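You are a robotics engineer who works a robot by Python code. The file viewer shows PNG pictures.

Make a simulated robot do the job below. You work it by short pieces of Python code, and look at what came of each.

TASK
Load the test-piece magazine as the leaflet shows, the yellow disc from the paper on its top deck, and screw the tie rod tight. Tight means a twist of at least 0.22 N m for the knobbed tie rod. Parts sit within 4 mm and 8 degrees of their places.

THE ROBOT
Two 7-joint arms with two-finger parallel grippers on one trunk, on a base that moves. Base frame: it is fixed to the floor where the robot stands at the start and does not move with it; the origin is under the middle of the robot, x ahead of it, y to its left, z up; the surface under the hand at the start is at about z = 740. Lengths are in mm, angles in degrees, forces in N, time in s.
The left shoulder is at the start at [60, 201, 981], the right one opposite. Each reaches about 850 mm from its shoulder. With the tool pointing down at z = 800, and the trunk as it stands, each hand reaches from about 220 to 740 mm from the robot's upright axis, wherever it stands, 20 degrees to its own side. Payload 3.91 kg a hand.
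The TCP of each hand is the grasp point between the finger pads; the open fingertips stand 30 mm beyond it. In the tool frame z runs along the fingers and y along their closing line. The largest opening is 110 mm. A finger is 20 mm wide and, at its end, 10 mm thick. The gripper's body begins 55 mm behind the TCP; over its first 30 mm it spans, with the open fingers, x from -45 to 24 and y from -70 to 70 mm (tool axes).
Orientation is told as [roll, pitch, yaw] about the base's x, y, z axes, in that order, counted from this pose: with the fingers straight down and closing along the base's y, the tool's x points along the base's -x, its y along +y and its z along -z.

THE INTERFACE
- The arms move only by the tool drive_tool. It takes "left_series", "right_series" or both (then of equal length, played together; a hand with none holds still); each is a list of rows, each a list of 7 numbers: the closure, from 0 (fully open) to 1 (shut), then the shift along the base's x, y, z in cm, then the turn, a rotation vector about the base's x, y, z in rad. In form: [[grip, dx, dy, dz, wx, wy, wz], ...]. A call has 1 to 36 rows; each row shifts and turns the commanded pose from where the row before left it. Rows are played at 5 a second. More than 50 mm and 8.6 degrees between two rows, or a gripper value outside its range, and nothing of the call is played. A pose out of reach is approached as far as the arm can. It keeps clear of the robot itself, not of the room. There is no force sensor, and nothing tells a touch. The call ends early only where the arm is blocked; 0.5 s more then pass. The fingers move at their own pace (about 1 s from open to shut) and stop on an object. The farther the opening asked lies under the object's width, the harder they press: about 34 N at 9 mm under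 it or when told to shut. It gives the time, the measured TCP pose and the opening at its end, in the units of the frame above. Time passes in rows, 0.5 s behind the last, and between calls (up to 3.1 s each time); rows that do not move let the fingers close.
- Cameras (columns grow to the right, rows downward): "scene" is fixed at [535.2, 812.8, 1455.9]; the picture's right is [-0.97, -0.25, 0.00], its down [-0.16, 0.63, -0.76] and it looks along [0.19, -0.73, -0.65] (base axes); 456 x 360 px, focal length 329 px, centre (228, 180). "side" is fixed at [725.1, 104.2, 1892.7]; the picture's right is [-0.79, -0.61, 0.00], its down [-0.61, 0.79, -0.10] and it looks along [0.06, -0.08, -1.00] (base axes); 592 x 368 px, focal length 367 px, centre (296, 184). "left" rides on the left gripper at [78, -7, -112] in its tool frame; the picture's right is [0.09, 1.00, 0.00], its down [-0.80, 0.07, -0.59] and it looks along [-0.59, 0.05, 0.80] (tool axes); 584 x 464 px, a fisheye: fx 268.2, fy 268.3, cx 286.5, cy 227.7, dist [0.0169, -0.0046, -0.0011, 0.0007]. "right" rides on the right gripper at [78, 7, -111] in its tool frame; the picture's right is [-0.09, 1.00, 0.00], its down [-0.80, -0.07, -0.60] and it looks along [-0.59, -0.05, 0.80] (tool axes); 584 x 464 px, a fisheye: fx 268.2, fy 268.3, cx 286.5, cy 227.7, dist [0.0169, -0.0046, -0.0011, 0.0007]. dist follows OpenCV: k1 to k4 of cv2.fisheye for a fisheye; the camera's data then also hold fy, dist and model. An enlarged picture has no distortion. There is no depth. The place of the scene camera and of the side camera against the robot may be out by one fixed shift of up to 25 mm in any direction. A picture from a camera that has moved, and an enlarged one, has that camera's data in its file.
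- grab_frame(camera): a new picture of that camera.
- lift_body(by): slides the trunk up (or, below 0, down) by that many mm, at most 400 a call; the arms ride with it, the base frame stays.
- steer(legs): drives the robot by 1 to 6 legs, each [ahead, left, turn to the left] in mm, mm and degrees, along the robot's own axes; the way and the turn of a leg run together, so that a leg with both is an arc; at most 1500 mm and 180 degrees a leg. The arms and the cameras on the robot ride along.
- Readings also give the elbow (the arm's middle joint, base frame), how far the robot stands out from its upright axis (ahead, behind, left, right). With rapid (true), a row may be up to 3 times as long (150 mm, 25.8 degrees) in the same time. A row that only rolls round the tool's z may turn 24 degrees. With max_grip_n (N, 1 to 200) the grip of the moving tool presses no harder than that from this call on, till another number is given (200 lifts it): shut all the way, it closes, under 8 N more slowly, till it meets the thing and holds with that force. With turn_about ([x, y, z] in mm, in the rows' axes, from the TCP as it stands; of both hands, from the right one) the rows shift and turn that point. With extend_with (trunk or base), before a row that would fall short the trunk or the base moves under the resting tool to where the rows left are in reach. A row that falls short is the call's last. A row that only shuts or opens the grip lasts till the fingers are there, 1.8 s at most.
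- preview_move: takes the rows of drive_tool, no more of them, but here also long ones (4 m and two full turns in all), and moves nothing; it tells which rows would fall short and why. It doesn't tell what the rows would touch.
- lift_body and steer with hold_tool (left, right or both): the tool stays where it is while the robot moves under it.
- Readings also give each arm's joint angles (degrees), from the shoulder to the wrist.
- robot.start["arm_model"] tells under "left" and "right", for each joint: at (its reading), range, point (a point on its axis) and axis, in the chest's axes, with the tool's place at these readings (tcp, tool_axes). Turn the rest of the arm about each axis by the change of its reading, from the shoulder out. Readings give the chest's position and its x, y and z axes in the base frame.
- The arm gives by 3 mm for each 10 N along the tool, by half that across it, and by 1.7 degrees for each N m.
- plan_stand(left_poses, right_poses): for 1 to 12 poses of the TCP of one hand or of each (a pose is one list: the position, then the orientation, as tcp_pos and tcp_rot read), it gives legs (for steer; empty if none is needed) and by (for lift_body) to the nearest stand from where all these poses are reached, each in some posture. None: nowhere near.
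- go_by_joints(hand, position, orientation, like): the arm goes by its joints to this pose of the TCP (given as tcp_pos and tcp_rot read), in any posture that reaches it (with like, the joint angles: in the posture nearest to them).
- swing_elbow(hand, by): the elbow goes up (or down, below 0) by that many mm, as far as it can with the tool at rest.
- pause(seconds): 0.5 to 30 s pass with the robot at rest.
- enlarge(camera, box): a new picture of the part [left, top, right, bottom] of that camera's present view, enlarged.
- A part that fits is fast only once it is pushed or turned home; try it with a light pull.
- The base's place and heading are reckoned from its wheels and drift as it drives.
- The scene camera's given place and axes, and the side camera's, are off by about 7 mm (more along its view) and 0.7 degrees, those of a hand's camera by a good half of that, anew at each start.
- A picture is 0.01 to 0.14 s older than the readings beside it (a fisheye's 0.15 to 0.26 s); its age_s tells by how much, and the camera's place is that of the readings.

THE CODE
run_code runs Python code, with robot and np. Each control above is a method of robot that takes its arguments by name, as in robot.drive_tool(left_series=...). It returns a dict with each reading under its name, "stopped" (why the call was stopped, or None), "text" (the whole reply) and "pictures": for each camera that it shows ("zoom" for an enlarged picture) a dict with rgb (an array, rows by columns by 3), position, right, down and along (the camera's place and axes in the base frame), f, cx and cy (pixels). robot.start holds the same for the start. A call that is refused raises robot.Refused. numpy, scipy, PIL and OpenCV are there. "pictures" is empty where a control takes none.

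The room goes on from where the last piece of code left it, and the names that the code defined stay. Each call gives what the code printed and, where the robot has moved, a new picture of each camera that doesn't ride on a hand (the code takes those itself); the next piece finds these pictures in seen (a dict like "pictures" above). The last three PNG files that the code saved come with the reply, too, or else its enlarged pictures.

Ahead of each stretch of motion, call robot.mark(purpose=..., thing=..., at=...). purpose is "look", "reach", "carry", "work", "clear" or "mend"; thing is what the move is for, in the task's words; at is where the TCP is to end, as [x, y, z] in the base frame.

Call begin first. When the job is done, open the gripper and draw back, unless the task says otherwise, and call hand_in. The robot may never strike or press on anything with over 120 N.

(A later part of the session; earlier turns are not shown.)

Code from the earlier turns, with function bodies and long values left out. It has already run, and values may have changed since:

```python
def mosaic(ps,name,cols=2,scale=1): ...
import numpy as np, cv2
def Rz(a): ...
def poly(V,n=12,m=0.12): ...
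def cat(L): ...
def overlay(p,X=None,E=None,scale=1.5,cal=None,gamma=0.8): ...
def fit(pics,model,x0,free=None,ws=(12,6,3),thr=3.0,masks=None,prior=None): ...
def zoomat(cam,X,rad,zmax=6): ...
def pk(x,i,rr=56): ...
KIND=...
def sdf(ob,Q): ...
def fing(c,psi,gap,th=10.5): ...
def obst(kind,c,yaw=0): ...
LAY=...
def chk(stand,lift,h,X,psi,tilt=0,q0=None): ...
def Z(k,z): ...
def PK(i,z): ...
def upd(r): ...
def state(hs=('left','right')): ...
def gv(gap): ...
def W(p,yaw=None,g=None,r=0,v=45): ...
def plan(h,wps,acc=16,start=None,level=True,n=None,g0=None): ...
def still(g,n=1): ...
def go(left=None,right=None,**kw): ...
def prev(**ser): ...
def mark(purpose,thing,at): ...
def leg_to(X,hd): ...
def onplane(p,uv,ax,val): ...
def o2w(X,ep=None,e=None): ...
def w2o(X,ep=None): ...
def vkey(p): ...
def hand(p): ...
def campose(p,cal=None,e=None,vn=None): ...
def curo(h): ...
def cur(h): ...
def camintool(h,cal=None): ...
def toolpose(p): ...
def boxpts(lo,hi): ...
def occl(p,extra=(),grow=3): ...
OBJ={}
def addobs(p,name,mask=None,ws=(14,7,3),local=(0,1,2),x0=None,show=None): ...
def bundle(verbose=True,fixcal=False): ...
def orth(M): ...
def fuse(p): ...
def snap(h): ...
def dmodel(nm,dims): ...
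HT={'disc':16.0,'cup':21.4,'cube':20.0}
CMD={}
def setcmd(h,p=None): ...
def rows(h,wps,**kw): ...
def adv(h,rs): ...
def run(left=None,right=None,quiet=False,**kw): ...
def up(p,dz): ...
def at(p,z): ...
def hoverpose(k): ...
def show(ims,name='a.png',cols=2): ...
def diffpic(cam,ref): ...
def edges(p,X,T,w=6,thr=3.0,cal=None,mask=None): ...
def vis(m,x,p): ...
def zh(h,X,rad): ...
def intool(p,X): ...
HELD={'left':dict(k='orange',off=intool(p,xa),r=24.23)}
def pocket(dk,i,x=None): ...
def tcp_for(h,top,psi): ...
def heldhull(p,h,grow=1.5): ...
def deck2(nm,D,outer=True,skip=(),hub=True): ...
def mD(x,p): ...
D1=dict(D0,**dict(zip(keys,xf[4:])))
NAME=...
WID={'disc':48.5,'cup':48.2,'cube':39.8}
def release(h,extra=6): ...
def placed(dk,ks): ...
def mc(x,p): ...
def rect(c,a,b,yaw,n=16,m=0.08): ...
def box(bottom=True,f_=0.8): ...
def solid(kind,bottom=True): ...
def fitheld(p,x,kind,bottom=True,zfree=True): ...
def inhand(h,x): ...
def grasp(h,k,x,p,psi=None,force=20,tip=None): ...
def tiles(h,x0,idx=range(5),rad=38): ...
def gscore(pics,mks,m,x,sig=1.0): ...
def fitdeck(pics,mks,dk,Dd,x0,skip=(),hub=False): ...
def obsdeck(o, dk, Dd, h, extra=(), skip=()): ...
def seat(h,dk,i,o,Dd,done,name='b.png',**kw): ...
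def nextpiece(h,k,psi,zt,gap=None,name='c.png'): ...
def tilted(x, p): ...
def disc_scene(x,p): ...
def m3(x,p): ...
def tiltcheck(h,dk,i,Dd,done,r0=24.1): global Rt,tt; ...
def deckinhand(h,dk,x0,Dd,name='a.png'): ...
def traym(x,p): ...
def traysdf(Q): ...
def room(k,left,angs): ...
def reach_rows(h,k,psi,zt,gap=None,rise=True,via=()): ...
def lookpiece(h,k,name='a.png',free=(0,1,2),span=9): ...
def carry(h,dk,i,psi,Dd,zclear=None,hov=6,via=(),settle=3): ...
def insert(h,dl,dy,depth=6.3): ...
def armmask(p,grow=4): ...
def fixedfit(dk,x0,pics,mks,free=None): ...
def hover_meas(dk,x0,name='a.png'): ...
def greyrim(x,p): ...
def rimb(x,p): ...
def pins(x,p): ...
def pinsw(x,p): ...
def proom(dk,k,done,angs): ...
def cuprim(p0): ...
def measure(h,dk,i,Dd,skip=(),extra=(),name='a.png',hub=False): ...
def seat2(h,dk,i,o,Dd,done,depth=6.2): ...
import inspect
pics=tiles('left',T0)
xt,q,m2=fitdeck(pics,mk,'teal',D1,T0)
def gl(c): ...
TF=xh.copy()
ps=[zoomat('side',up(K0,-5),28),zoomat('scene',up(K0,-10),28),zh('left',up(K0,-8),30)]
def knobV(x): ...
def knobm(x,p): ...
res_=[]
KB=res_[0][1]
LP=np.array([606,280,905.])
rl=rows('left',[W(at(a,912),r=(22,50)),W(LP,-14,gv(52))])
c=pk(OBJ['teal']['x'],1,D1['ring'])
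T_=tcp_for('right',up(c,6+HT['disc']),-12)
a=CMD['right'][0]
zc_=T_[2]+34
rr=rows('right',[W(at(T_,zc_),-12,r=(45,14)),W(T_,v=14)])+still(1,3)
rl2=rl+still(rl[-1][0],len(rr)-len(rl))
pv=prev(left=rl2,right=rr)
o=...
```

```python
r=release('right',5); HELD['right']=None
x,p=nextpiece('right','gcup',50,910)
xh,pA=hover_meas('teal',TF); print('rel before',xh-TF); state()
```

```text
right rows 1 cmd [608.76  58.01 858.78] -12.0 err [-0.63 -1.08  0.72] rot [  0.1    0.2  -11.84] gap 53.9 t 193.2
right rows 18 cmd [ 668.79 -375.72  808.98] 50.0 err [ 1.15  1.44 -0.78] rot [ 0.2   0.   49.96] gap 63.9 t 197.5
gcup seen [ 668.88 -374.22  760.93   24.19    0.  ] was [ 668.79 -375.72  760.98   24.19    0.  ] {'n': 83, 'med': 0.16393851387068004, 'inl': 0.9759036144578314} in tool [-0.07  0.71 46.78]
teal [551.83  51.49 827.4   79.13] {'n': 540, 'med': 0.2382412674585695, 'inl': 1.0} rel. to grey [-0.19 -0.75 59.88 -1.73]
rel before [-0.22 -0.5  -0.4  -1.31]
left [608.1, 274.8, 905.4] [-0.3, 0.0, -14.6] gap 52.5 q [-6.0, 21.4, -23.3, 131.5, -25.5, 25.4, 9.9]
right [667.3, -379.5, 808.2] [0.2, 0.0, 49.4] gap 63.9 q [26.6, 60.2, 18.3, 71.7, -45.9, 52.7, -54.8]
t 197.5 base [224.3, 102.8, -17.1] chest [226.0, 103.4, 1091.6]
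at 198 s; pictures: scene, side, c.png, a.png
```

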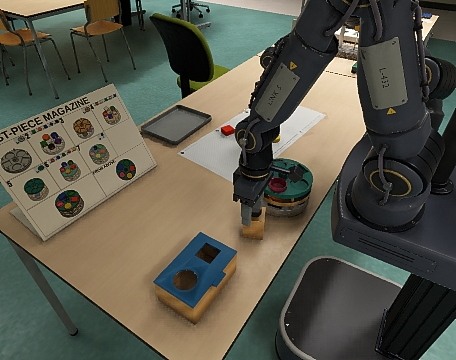

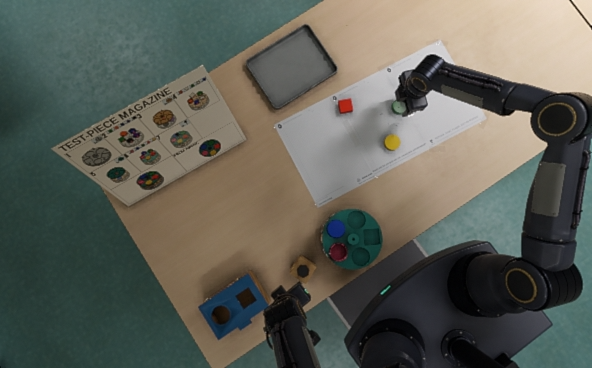

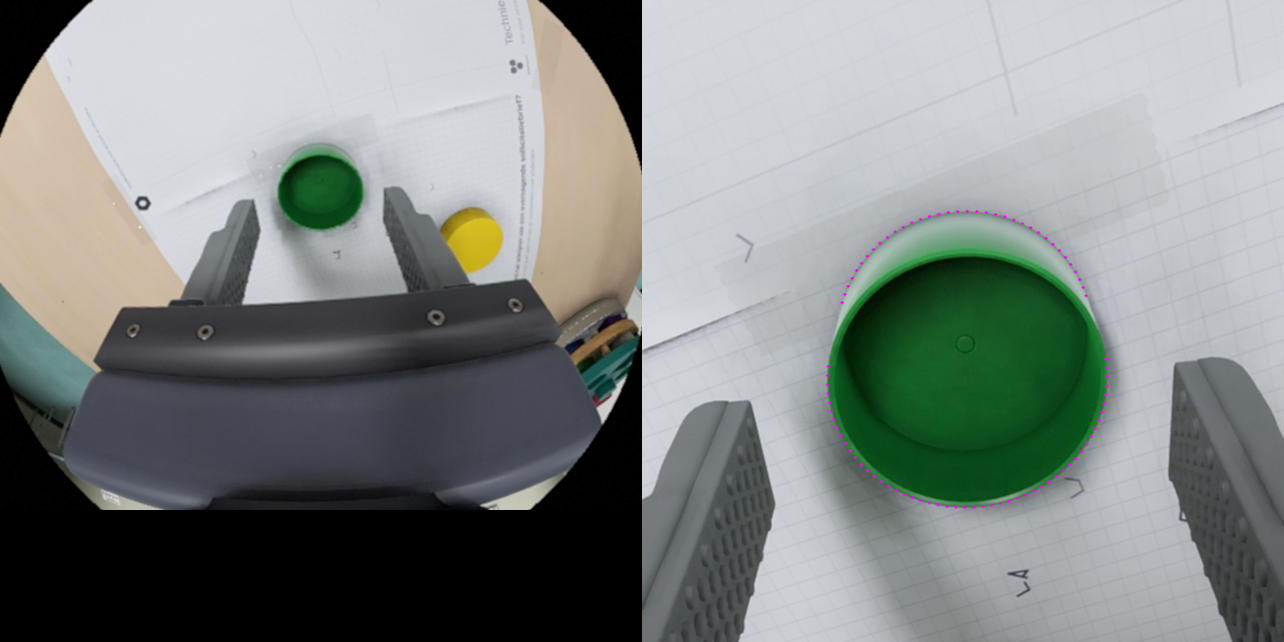

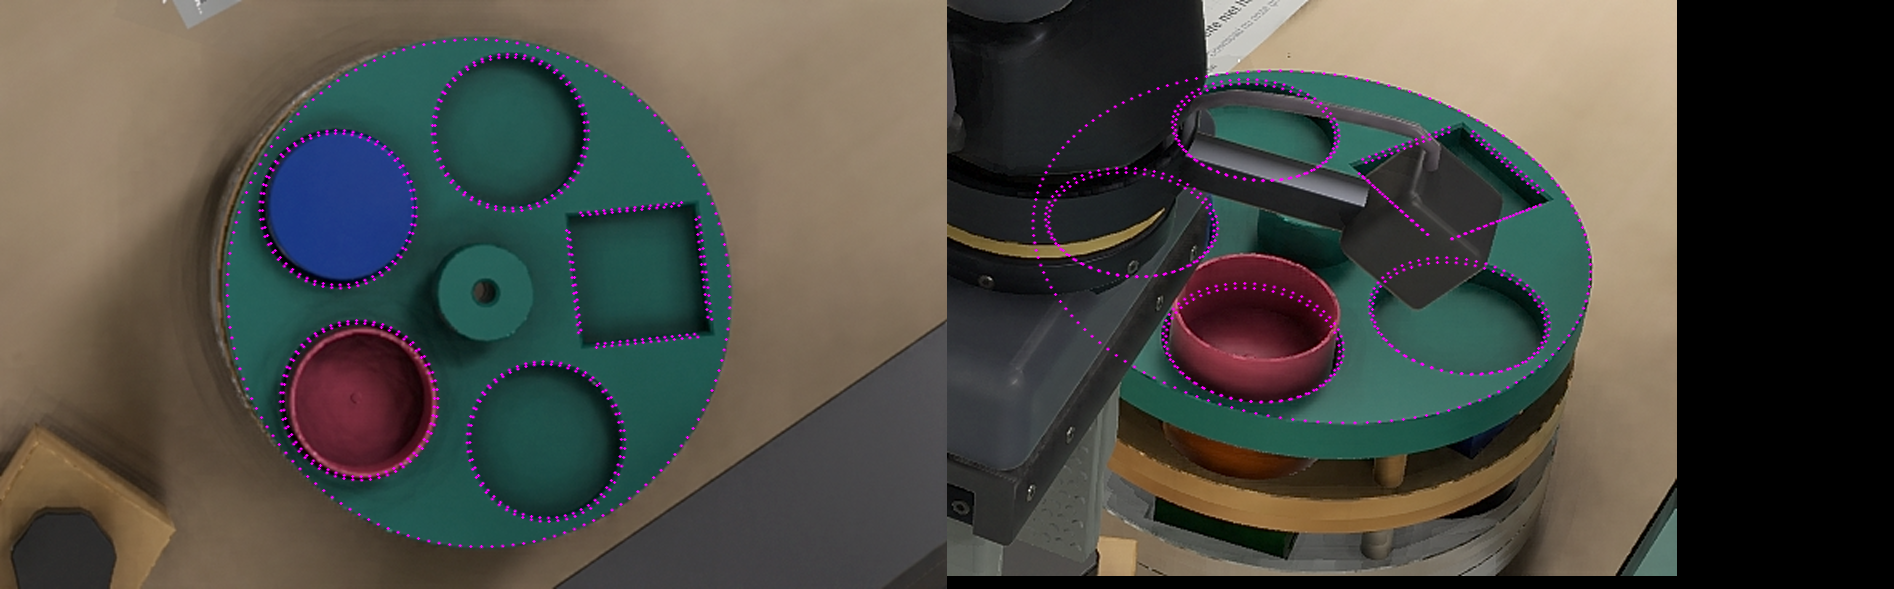

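```python
TF=xh.copy(); OBJ['teal']['x']=np.array([551.6,51.8,827.5,79.1,1.0])
ok=grasp('right','gcup',x,p,force=28); print(ok)
if ok:
    r=carry('right','teal',2,76,D1)
    if r is not None: o=measure('right','teal',2,D1,extra=placed('teal',['pink','bdisc']))
```

```text
right rows 6 cmd [ 668.88 -374.22  779.53] 49.94 err [-0.33 -0.07  0.67] rot [ 0.4   0.1  49.96] gap 47.0 t 199.8
held {'k': 'gcup', 'off': array([ 0.33, -0.  , 19.25]), 'r': np.float64(24.18622503829322), 'yaw': 0, 'rest': []} {'n': 76, 'med': 0.22614053475045548, 'inl': 0.9605263157894737}
True
right rows 18 cmd [574.93   2.49 874.15] 76.0 err [-0.08  0.92 -0.65] rot [ 0.5  -0.2  75.96] gap 47.1 t 203.5
piece in tool [ 0.22  0.11 19.25] inl 0.95 | deck [551.4   51.28 827.32  78.98] 313 med 0.17 | DELTA [-0.03 -1.82 -5.79] dyaw 0.00
at 204 s; pictures: scene, side, b.png, a.png
```

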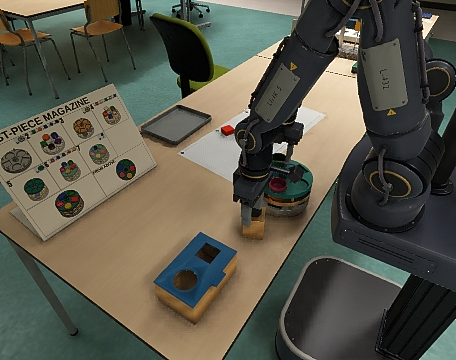

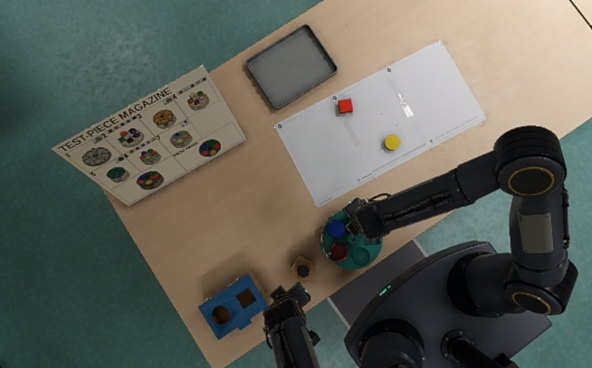

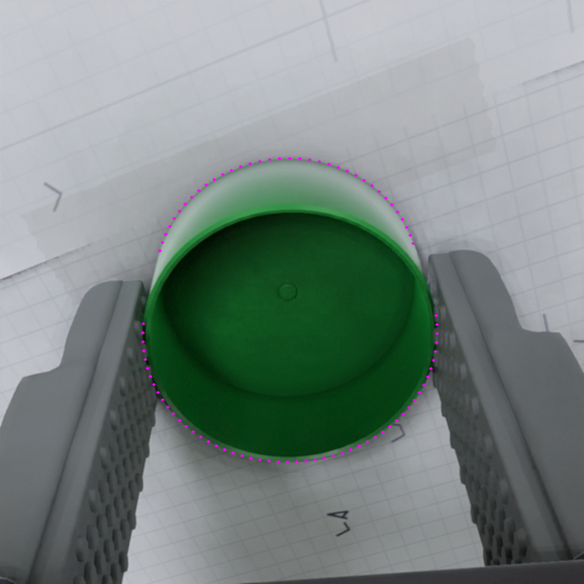

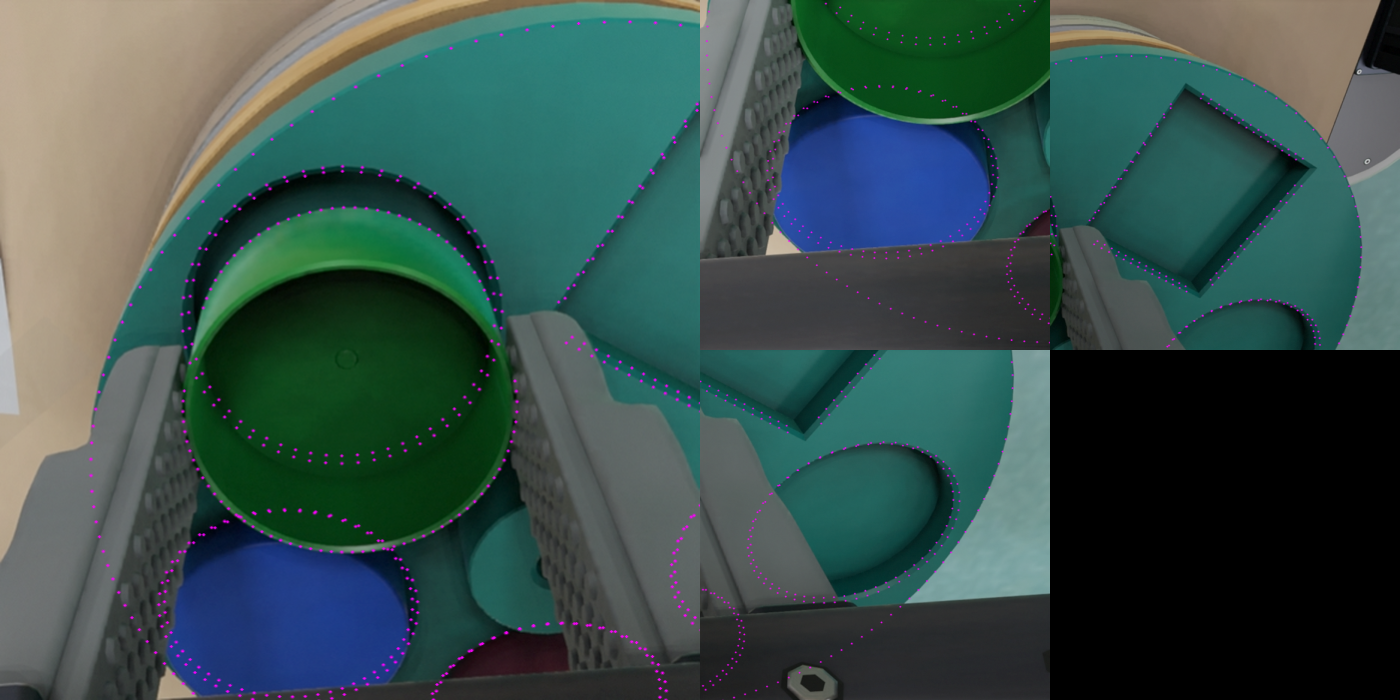

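```python
ok,o2=seat2('right','teal',2,o,D1,['pink','bdisc'])
```

```text
right rows 6 cmd [574.91   1.11 862.16] 76.0 err [-1.55  1.48  0.74] rot [ 0.5  -0.2  76.06] gap 47.1 t 204.8
piece in tool [ 1.54  0.19 19.25] inl 0.88 | deck [551.09  51.77 827.54  79.08] 228 med 0.14 | DELTA [1.77 1.49 4.93] dyaw 0.00
NOT SEATED
at 205 s; pictures: scene, side, b.png
```

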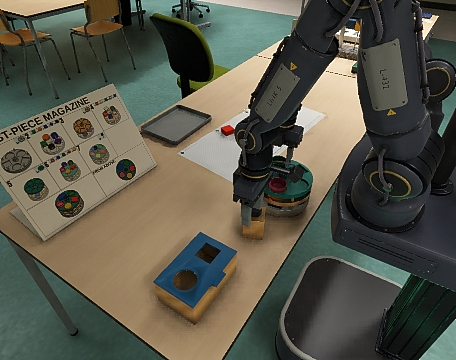

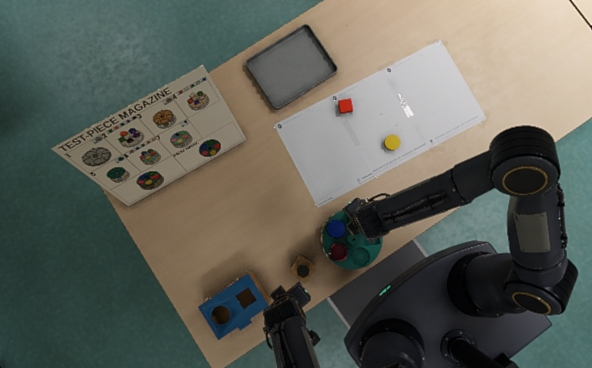

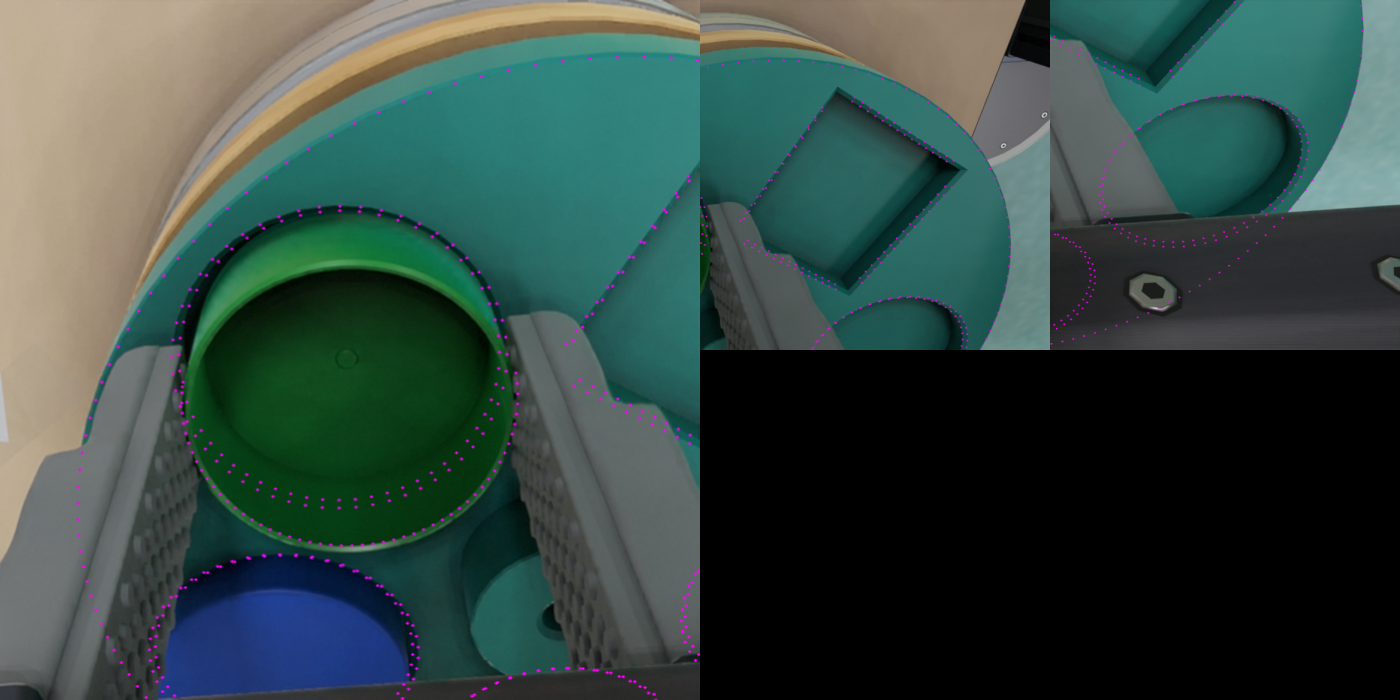

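```python
a,yw=CMD['right']; mark('carry',NAME['gcup'],up(a,-1.3))
r=run(right=rows('right',[W(up(a,-1.3),yw,v=3)],acc=6)+still(gv(WID['cup']+5)))
HELD['right']=None
x,p=nextpiece('right','yellow',25,910)
```

```text
right rows 2 cmd [574.91   1.11 860.86] 76.0 err [0.16 0.69 1.84] rot [ 0.4   0.1  76.06] gap 53.0 t 206.3
right rows 15 cmd [ 619.43 -268.83  803.64] 25.0 err [ 1.48 -0.73 -0.34] rot [ 0.4   0.3  24.86] gap 64.1 t 209.6
yellow seen [ 620.6  -267.79  756.85   24.46    0.  ] was [ 619.43 -268.83  755.64   24.46    0.  ] {'n': 97, 'med': 0.3112107447902125, 'inl': 0.9896907216494846} in tool [-1.31  1.16 46.45]
at 210 s; pictures: scene, side, c.png
```

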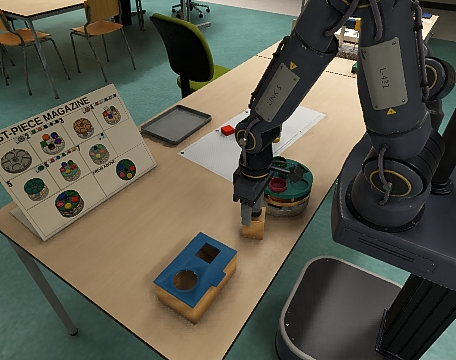

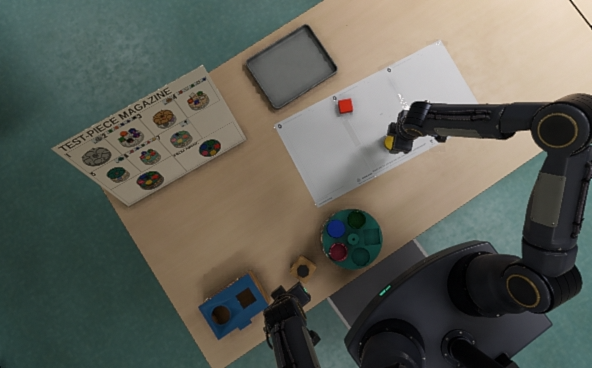

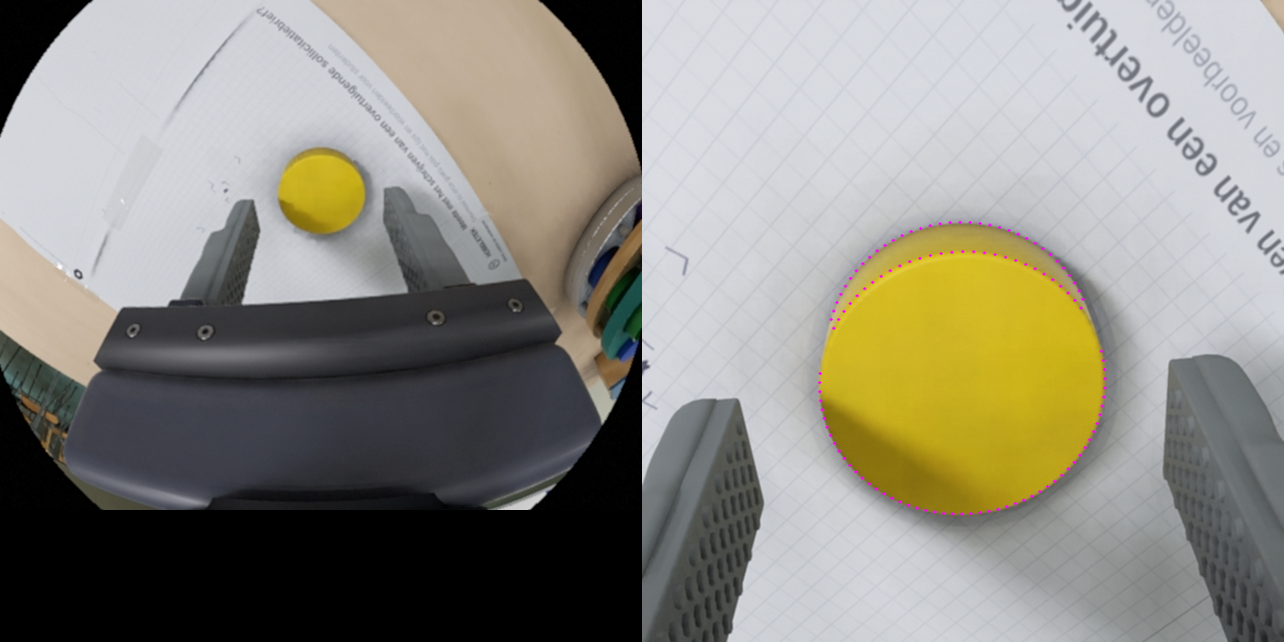

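```python
ok=grasp('right','yellow',x,p,force=30,tip=6.8); print(ok)
if ok:
    r=carry('right','teal',4,5,D1)
    if r is not None: o=measure('right','teal',4,D1,extra=placed('teal',['pink','bdisc','gcup']))
```

```text
right rows 6 cmd [ 620.6  -267.79  777.65] 24.86 err [-1.51  1.11 -0.05] rot [ 0.5   0.1  24.96] gap 48.3 t 211.7
held {'k': 'yellow', 'off': array([-1.46,  0.03, 22.08]), 'r': np.float64(24.459489211350864), 'yaw': 0, 'rest': []} {'n': 85, 'med': 0.30028638739356217, 'inl': 0.9882352941176471}
True
right rows 18 cmd [502.16  78.13 871.58] 5.0 err [-1.46  2.16  1.32] rot [ 0.1  -0.2   5.26] gap 48.3 t 215.4
piece in tool [-1.61  0.06 22.08] inl 0.85 | deck [551.86  52.62 828.08  79.03] 152 med 0.15 | DELTA [ 1.81 -1.61 -6.57] dyaw 0.00
at 215 s; pictures: scene, side, b.png, a.png
```

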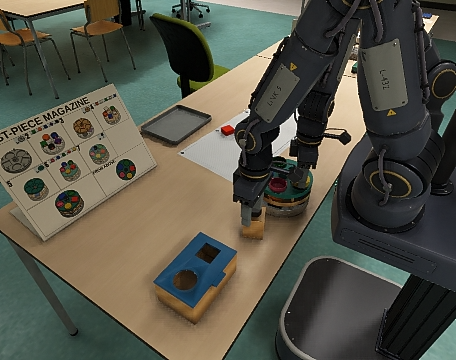

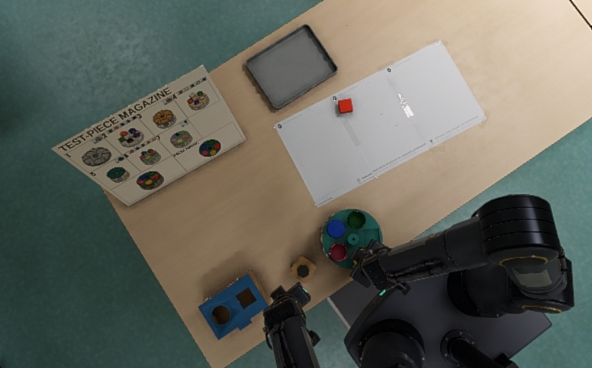

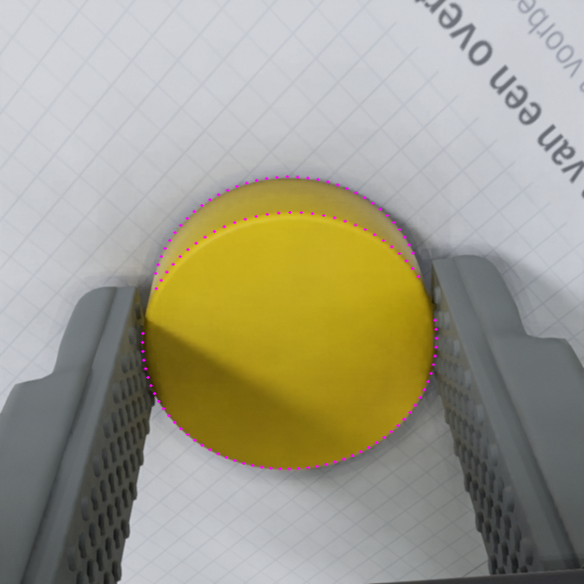

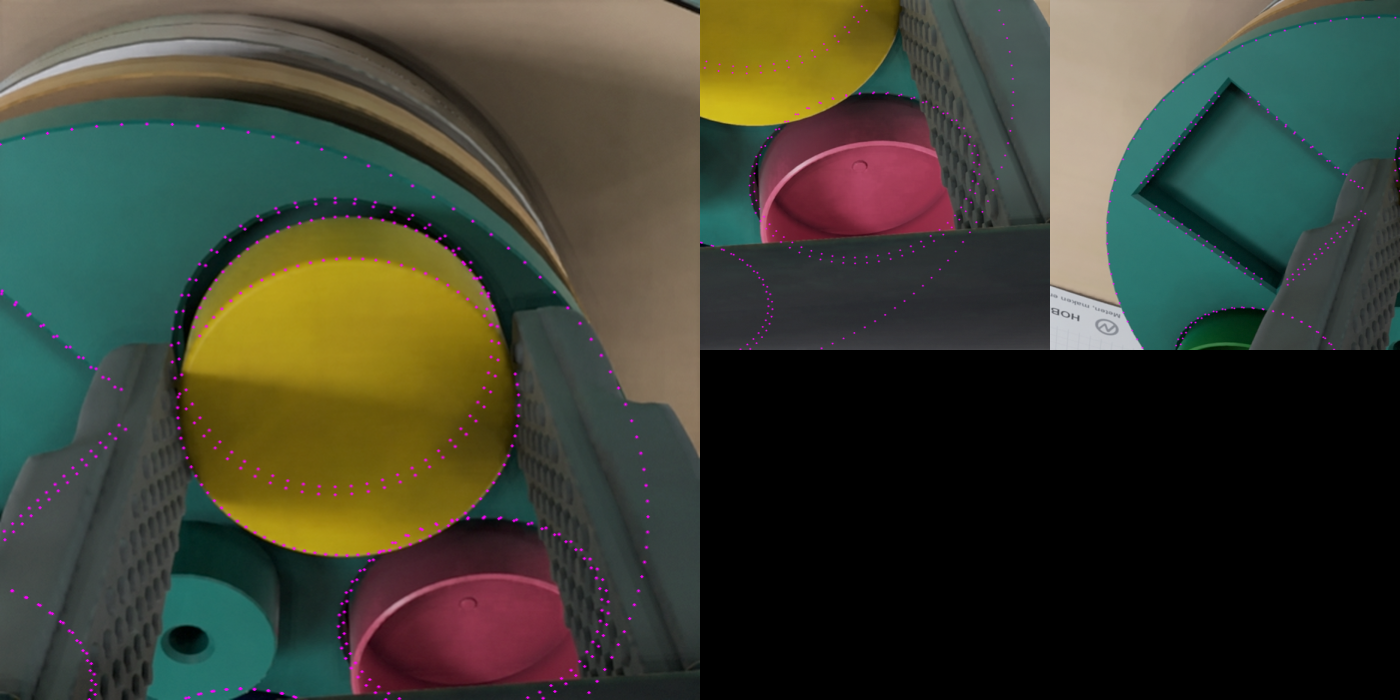

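```python
a,yw=CMD['right']; T1=a+[1.2,-0.6,-4.3]
mark('carry',NAME['yellow'],T1); r=run(right=rows('right',[W(T1,yw,v=4)],acc=4)+still(1,2))
o=measure('right','teal',4,D1,extra=placed('teal',['pink','bdisc','gcup']))
```

```text
right rows 5 cmd [503.36  77.53 867.28] 5.0 err [-1.16  1.77  0.82] rot [ 0.1  -0.2   5.26] gap 48.3 t 216.5
piece in tool [-1.63  0.04 22.08] inl 0.90 | deck [551.56  52.16 827.43  79.04] 147 med 0.16 | DELTA [ 0.17 -1.26 -2.44] dyaw 0.00
at 217 s; pictures: scene, side, a.png
```

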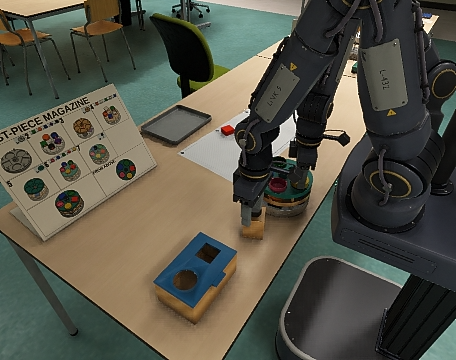

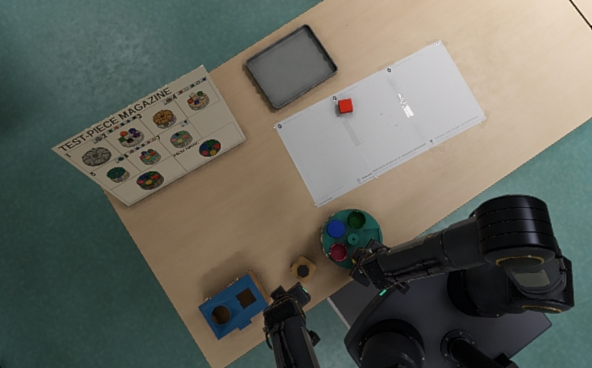

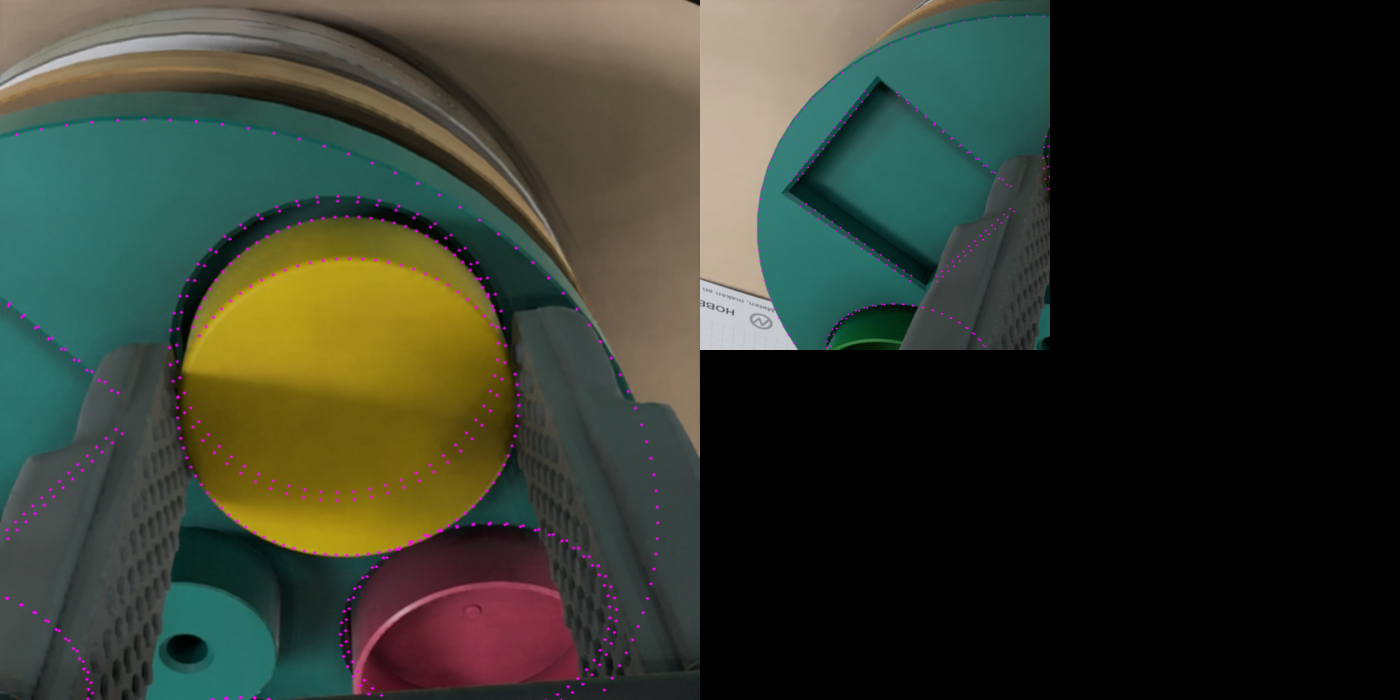

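```python
ok,o2=seat2('right','teal',4,o,D1,['pink','bdisc','gcup'],depth=5.9)
```

```text
right rows 6 cmd [503.47  76.72 858.94] 5.0 err [-2.46  1.87  0.66] rot [ 0.1  -0.2   5.06] gap 48.3 t 217.8
piece in tool [-1.84  0.03 22.08] inl 0.90 | deck [551.93  52.68 827.73  79.03] 113 med 0.11 | DELTA [0.56 0.3  6.55] dyaw 0.00
SEATED
at 218 s; pictures: scene, side, b.png
```

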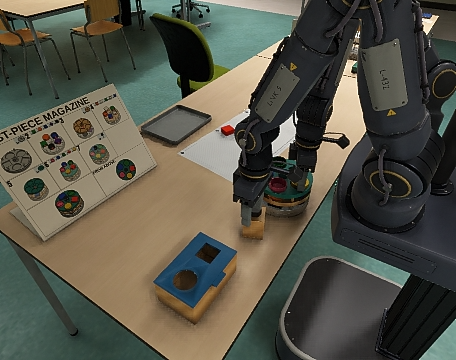

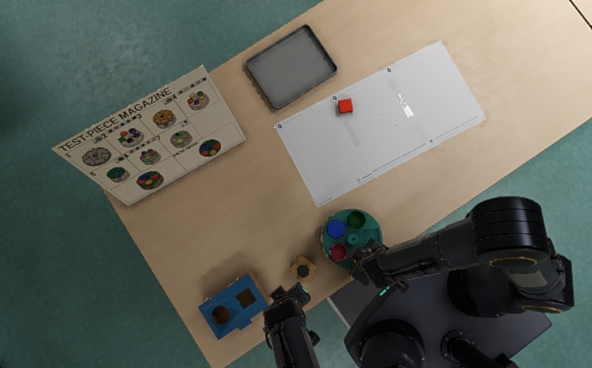

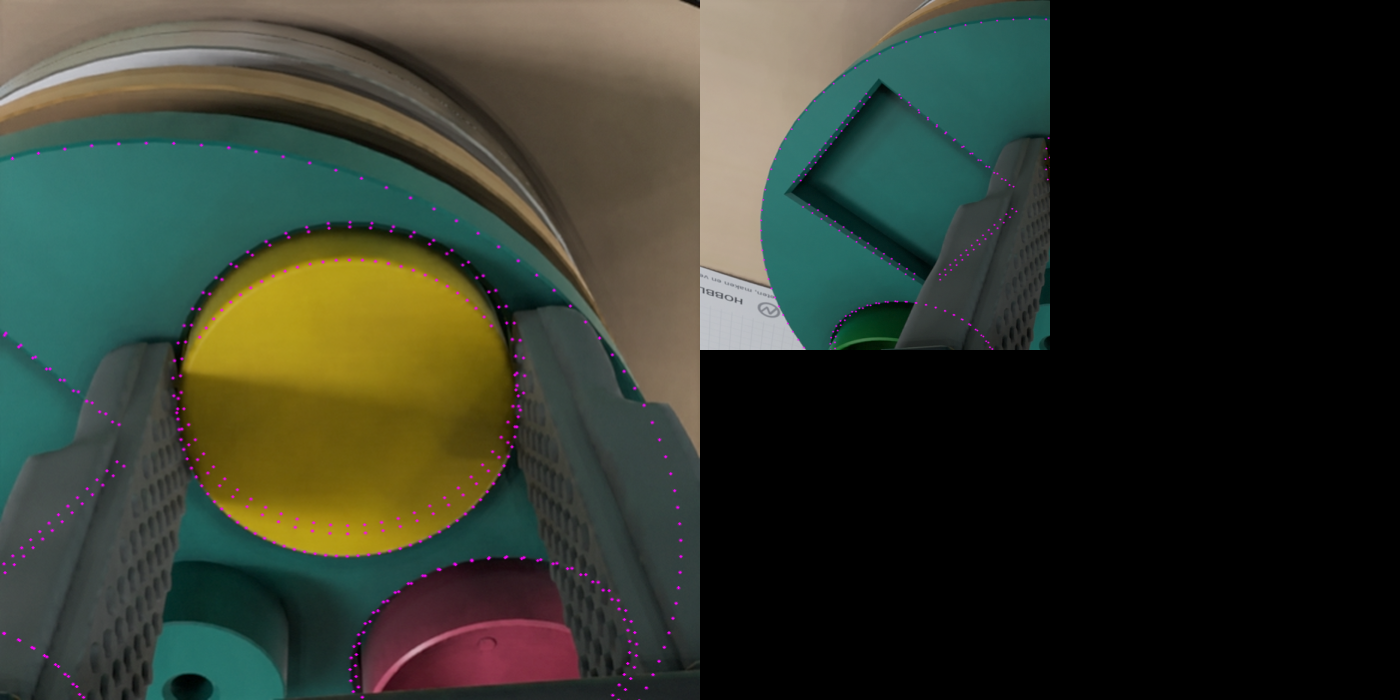

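```python
r=release('right',5); HELD['right']=None
g_=OBJ['teal']['x']; c=pk(g_,3,54.8)
obs=[('c',g_[:2],15.9)]+[obst(KIND[j],pk(g_,LAY['teal'].index(j),54.8),g_[3]-72*LAY['teal'].index(j)) for j in ['gcup','yellow']]
for a_ in (43.1,-46.9): print(a_,[round(min(sdf(o_,fing(c,a_,w_,9.6)).min() for o_ in obs),1) for w_ in (40,47)])
x,p=nextpiece('right','red',47.6,910)
```

```text
right rows 1 cmd [503.47  76.72 858.94] 5.0 err [-2.26  2.17  0.16] rot [0.1  0.1  5.36] gap 53.2 t 218.6
43.1 [np.float64(11.3), np.float64(9.2)]
-46.9 [np.float64(9.3), np.float64(5.8)]
right rows 19 cmd [ 805.37 -273.16  808.19] 47.6 err [ 0.51 -1.59 -0.89] rot [ 0.4   0.2  47.46] gap 56.3 t 222.6
red seen [ 806.12 -272.37  758.33   20.62   47.31] was [ 805.37 -273.16  760.19   20.62   47.62] {'n': 78, 'med': 0.07700587775628645, 'inl': 1.0} in tool [-2.57  1.52 48.9 ]
at 223 s; pictures: scene, side, c.png
```

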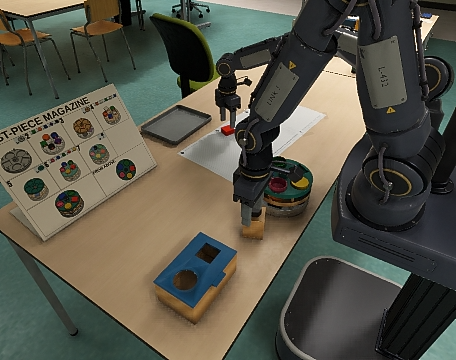

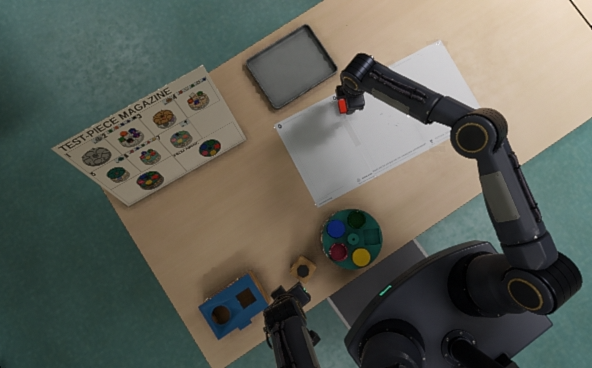

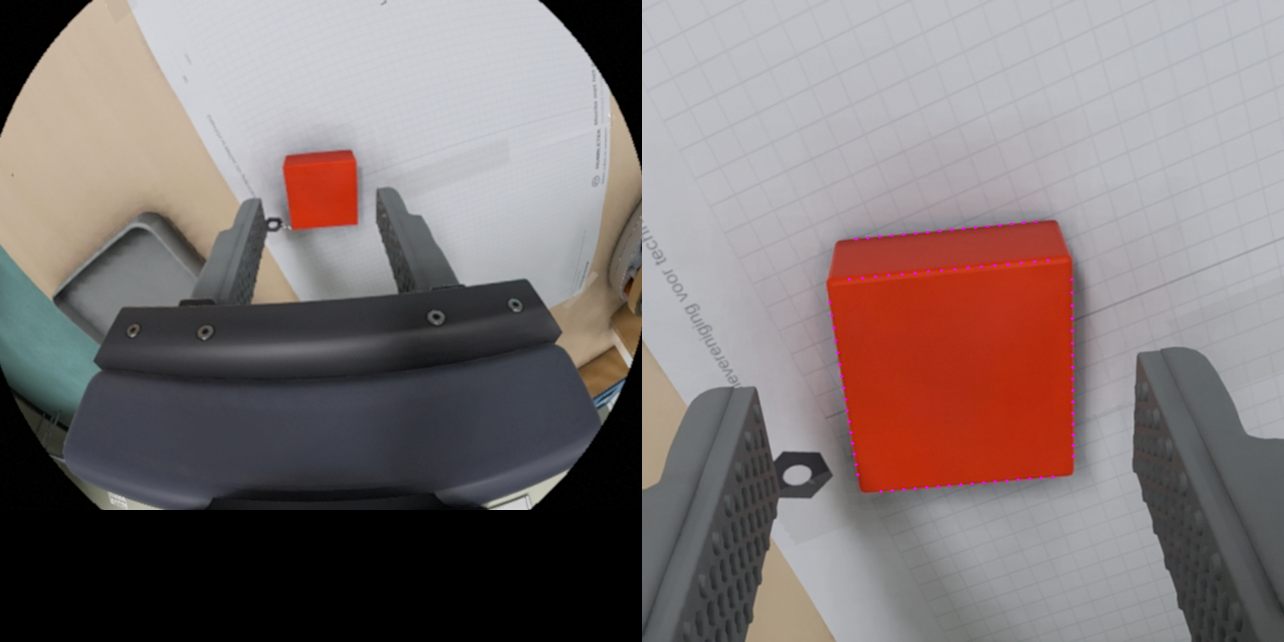

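```python
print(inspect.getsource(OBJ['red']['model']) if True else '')
for k in OBJ:
    if k in KIND and KIND[k]=='cube': print(k,OBJ[k]['x'])
xr,_,q=fit([p],OBJ['red']['model'],np.array([*x[:2],760.2,*x[3:]]),[0,1,3,4,5,6],ws=(5,3,2.5),masks=[occl(p)]); print(xr,q)
# pocket
pz=[zoomat('side',pk(TF,3,54.8),50)]
def sqm(y,p_):
    c=y[:3]; R_=Rz(y[3]); V=np.array([[y[4],y[5],0],[-y[4],y[5],0],[-y[4],-y[5],0],[y[4],-y[5],0]])@R_.T+c
    V2=np.array([[y[4]-1,y[5]-1,-1],[-y[4]+1,y[5]-1,-1],[-y[4]+1,-y[5]+1,-1],[y[4]-1,-y[5]+1,-1]])@R_.T+c
    return cat([poly(V,20),poly(V2,20)])
pp=pics[3]; c=pk(xt,3,54.8)
y_,_,q=fit([pp],sqm,[*c,xt[3]-216,22.7,22.7],[0,1,3,4,5],ws=(3,2.5,2),thr=2); print(y_,q)
mosaic([overlay(pp,sqm(y_,pp)[0],None,1.4),overlay(p,vis(OBJ['red']['model'],xr,p),None,1.4)],'a.png',2)
```

```text
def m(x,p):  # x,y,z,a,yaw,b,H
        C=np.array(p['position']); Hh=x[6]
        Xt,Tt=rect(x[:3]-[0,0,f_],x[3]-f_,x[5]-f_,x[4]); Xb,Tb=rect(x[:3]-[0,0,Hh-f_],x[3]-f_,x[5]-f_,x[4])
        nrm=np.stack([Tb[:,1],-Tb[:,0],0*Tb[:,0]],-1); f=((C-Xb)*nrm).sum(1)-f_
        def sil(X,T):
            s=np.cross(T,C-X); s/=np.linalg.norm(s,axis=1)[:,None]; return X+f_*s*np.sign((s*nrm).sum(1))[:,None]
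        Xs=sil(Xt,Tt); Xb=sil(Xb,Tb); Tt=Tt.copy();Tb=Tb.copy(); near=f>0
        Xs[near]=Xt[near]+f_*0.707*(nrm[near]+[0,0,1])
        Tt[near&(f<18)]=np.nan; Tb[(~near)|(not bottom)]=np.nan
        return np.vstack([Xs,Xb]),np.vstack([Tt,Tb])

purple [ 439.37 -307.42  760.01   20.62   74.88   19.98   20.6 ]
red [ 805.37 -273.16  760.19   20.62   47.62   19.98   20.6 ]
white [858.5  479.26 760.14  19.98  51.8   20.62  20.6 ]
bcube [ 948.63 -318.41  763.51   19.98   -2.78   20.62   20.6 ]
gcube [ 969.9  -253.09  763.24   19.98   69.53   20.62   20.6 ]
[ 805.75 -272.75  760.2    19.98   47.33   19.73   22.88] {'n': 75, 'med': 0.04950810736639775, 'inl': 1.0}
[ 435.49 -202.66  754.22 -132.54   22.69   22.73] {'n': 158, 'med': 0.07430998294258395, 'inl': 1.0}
at 223 s; pictures: a.png
```

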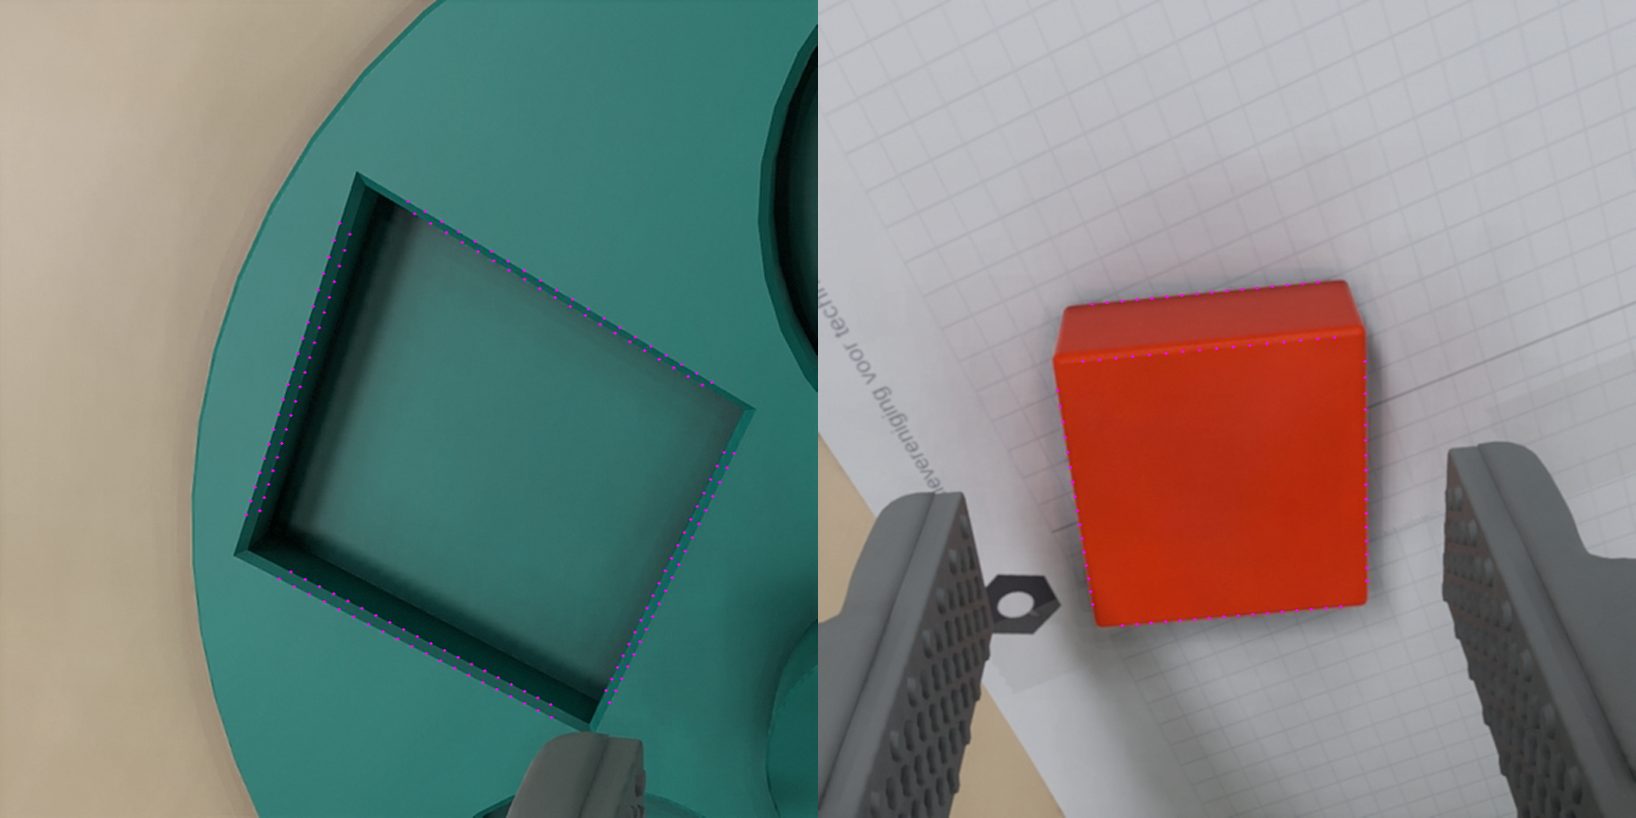

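```python
ok=grasp('right','red',x,p,force=28,tip=10.5); print(ok)
if ok:
    r=carry('right','teal',3,43,D1)
    if r is not None: o=measure('right','teal',3,D1,extra=placed('teal',['pink','bdisc','gcup','yellow']))
```

```text
right rows 6 cmd [ 806.12 -272.37  778.23] 47.31 err [0.02 1.72 0.87] rot [ 0.2   0.   47.46] gap 38.9 t 224.9
held {'k': 'red', 'off': array([-0.31, -0.06, 19.35]), 'r': np.float64(20.62), 'yaw': np.float64(-0.012313098339461703), 'rest': [np.float64(19.98), np.float64(20.6)]} {'n': 70, 'med': 0.21761692578547093, 'inl': 1.0}
True
right rows 19 cmd [511.31  14.18 873.45] 43.11 err [0.31 1.81 0.95] rot [ 0.5   0.2  43.26] gap 38.9 t 228.8
piece in tool [-0.49 -0.02 19.35] inl 0.85 | deck [551.79  51.79 827.19  79.11] 70 med 0.19 | DELTA [-0.12 -1.52 -7.66] dyaw -0.30
at 229 s; pictures: scene, side, b.png, a.png
```

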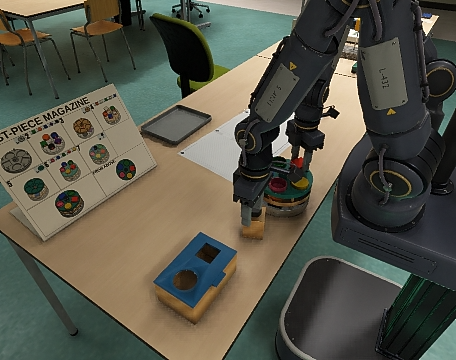

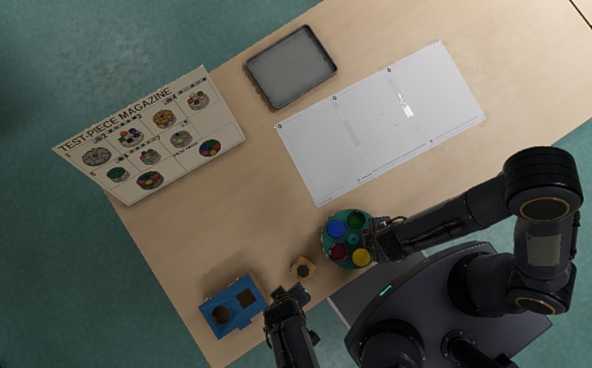

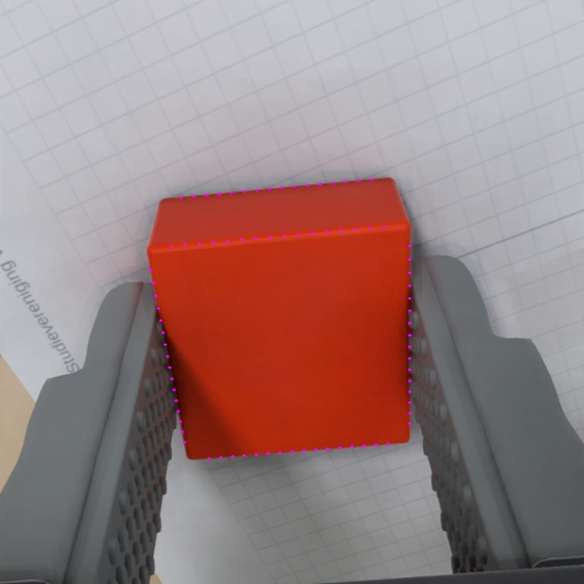

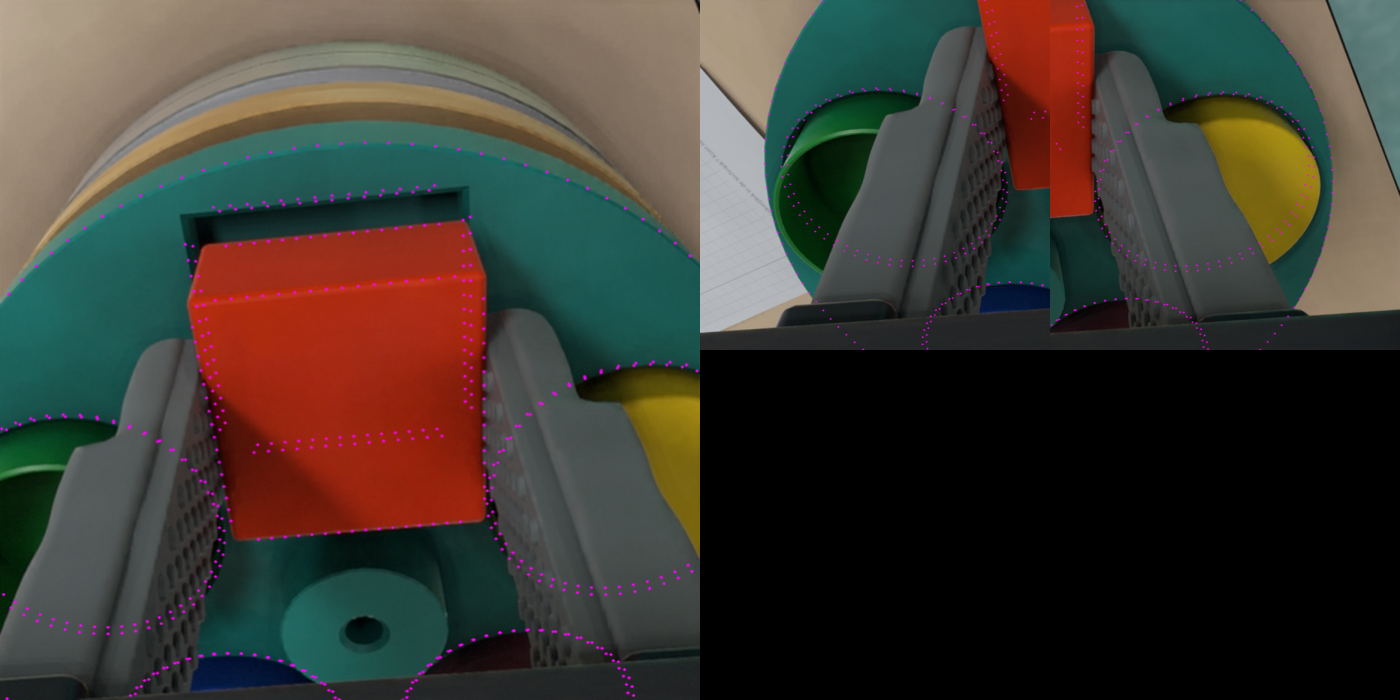

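```python
o_=(o[0]*[1,0.85,1],)+tuple(o[1:])
ok,o2=seat2('right','teal',3,o_,D1,['pink','bdisc','gcup','yellow'])
```

```text
right rows 7 cmd [511.23  13.34 859.58] 42.81 err [-0.69  1.14  1.92] rot [ 0.4  -0.2  42.56] gap 38.9 t 230.3
piece in tool [-0.43 -0.06 19.35] inl 0.82 | deck [551.36  52.   827.73  79.06] 62 med 0.10 | DELTA [-0.36 -0.57  6.08] dyaw 0.17
SEATED
at 230 s; pictures: scene, side, b.png
```

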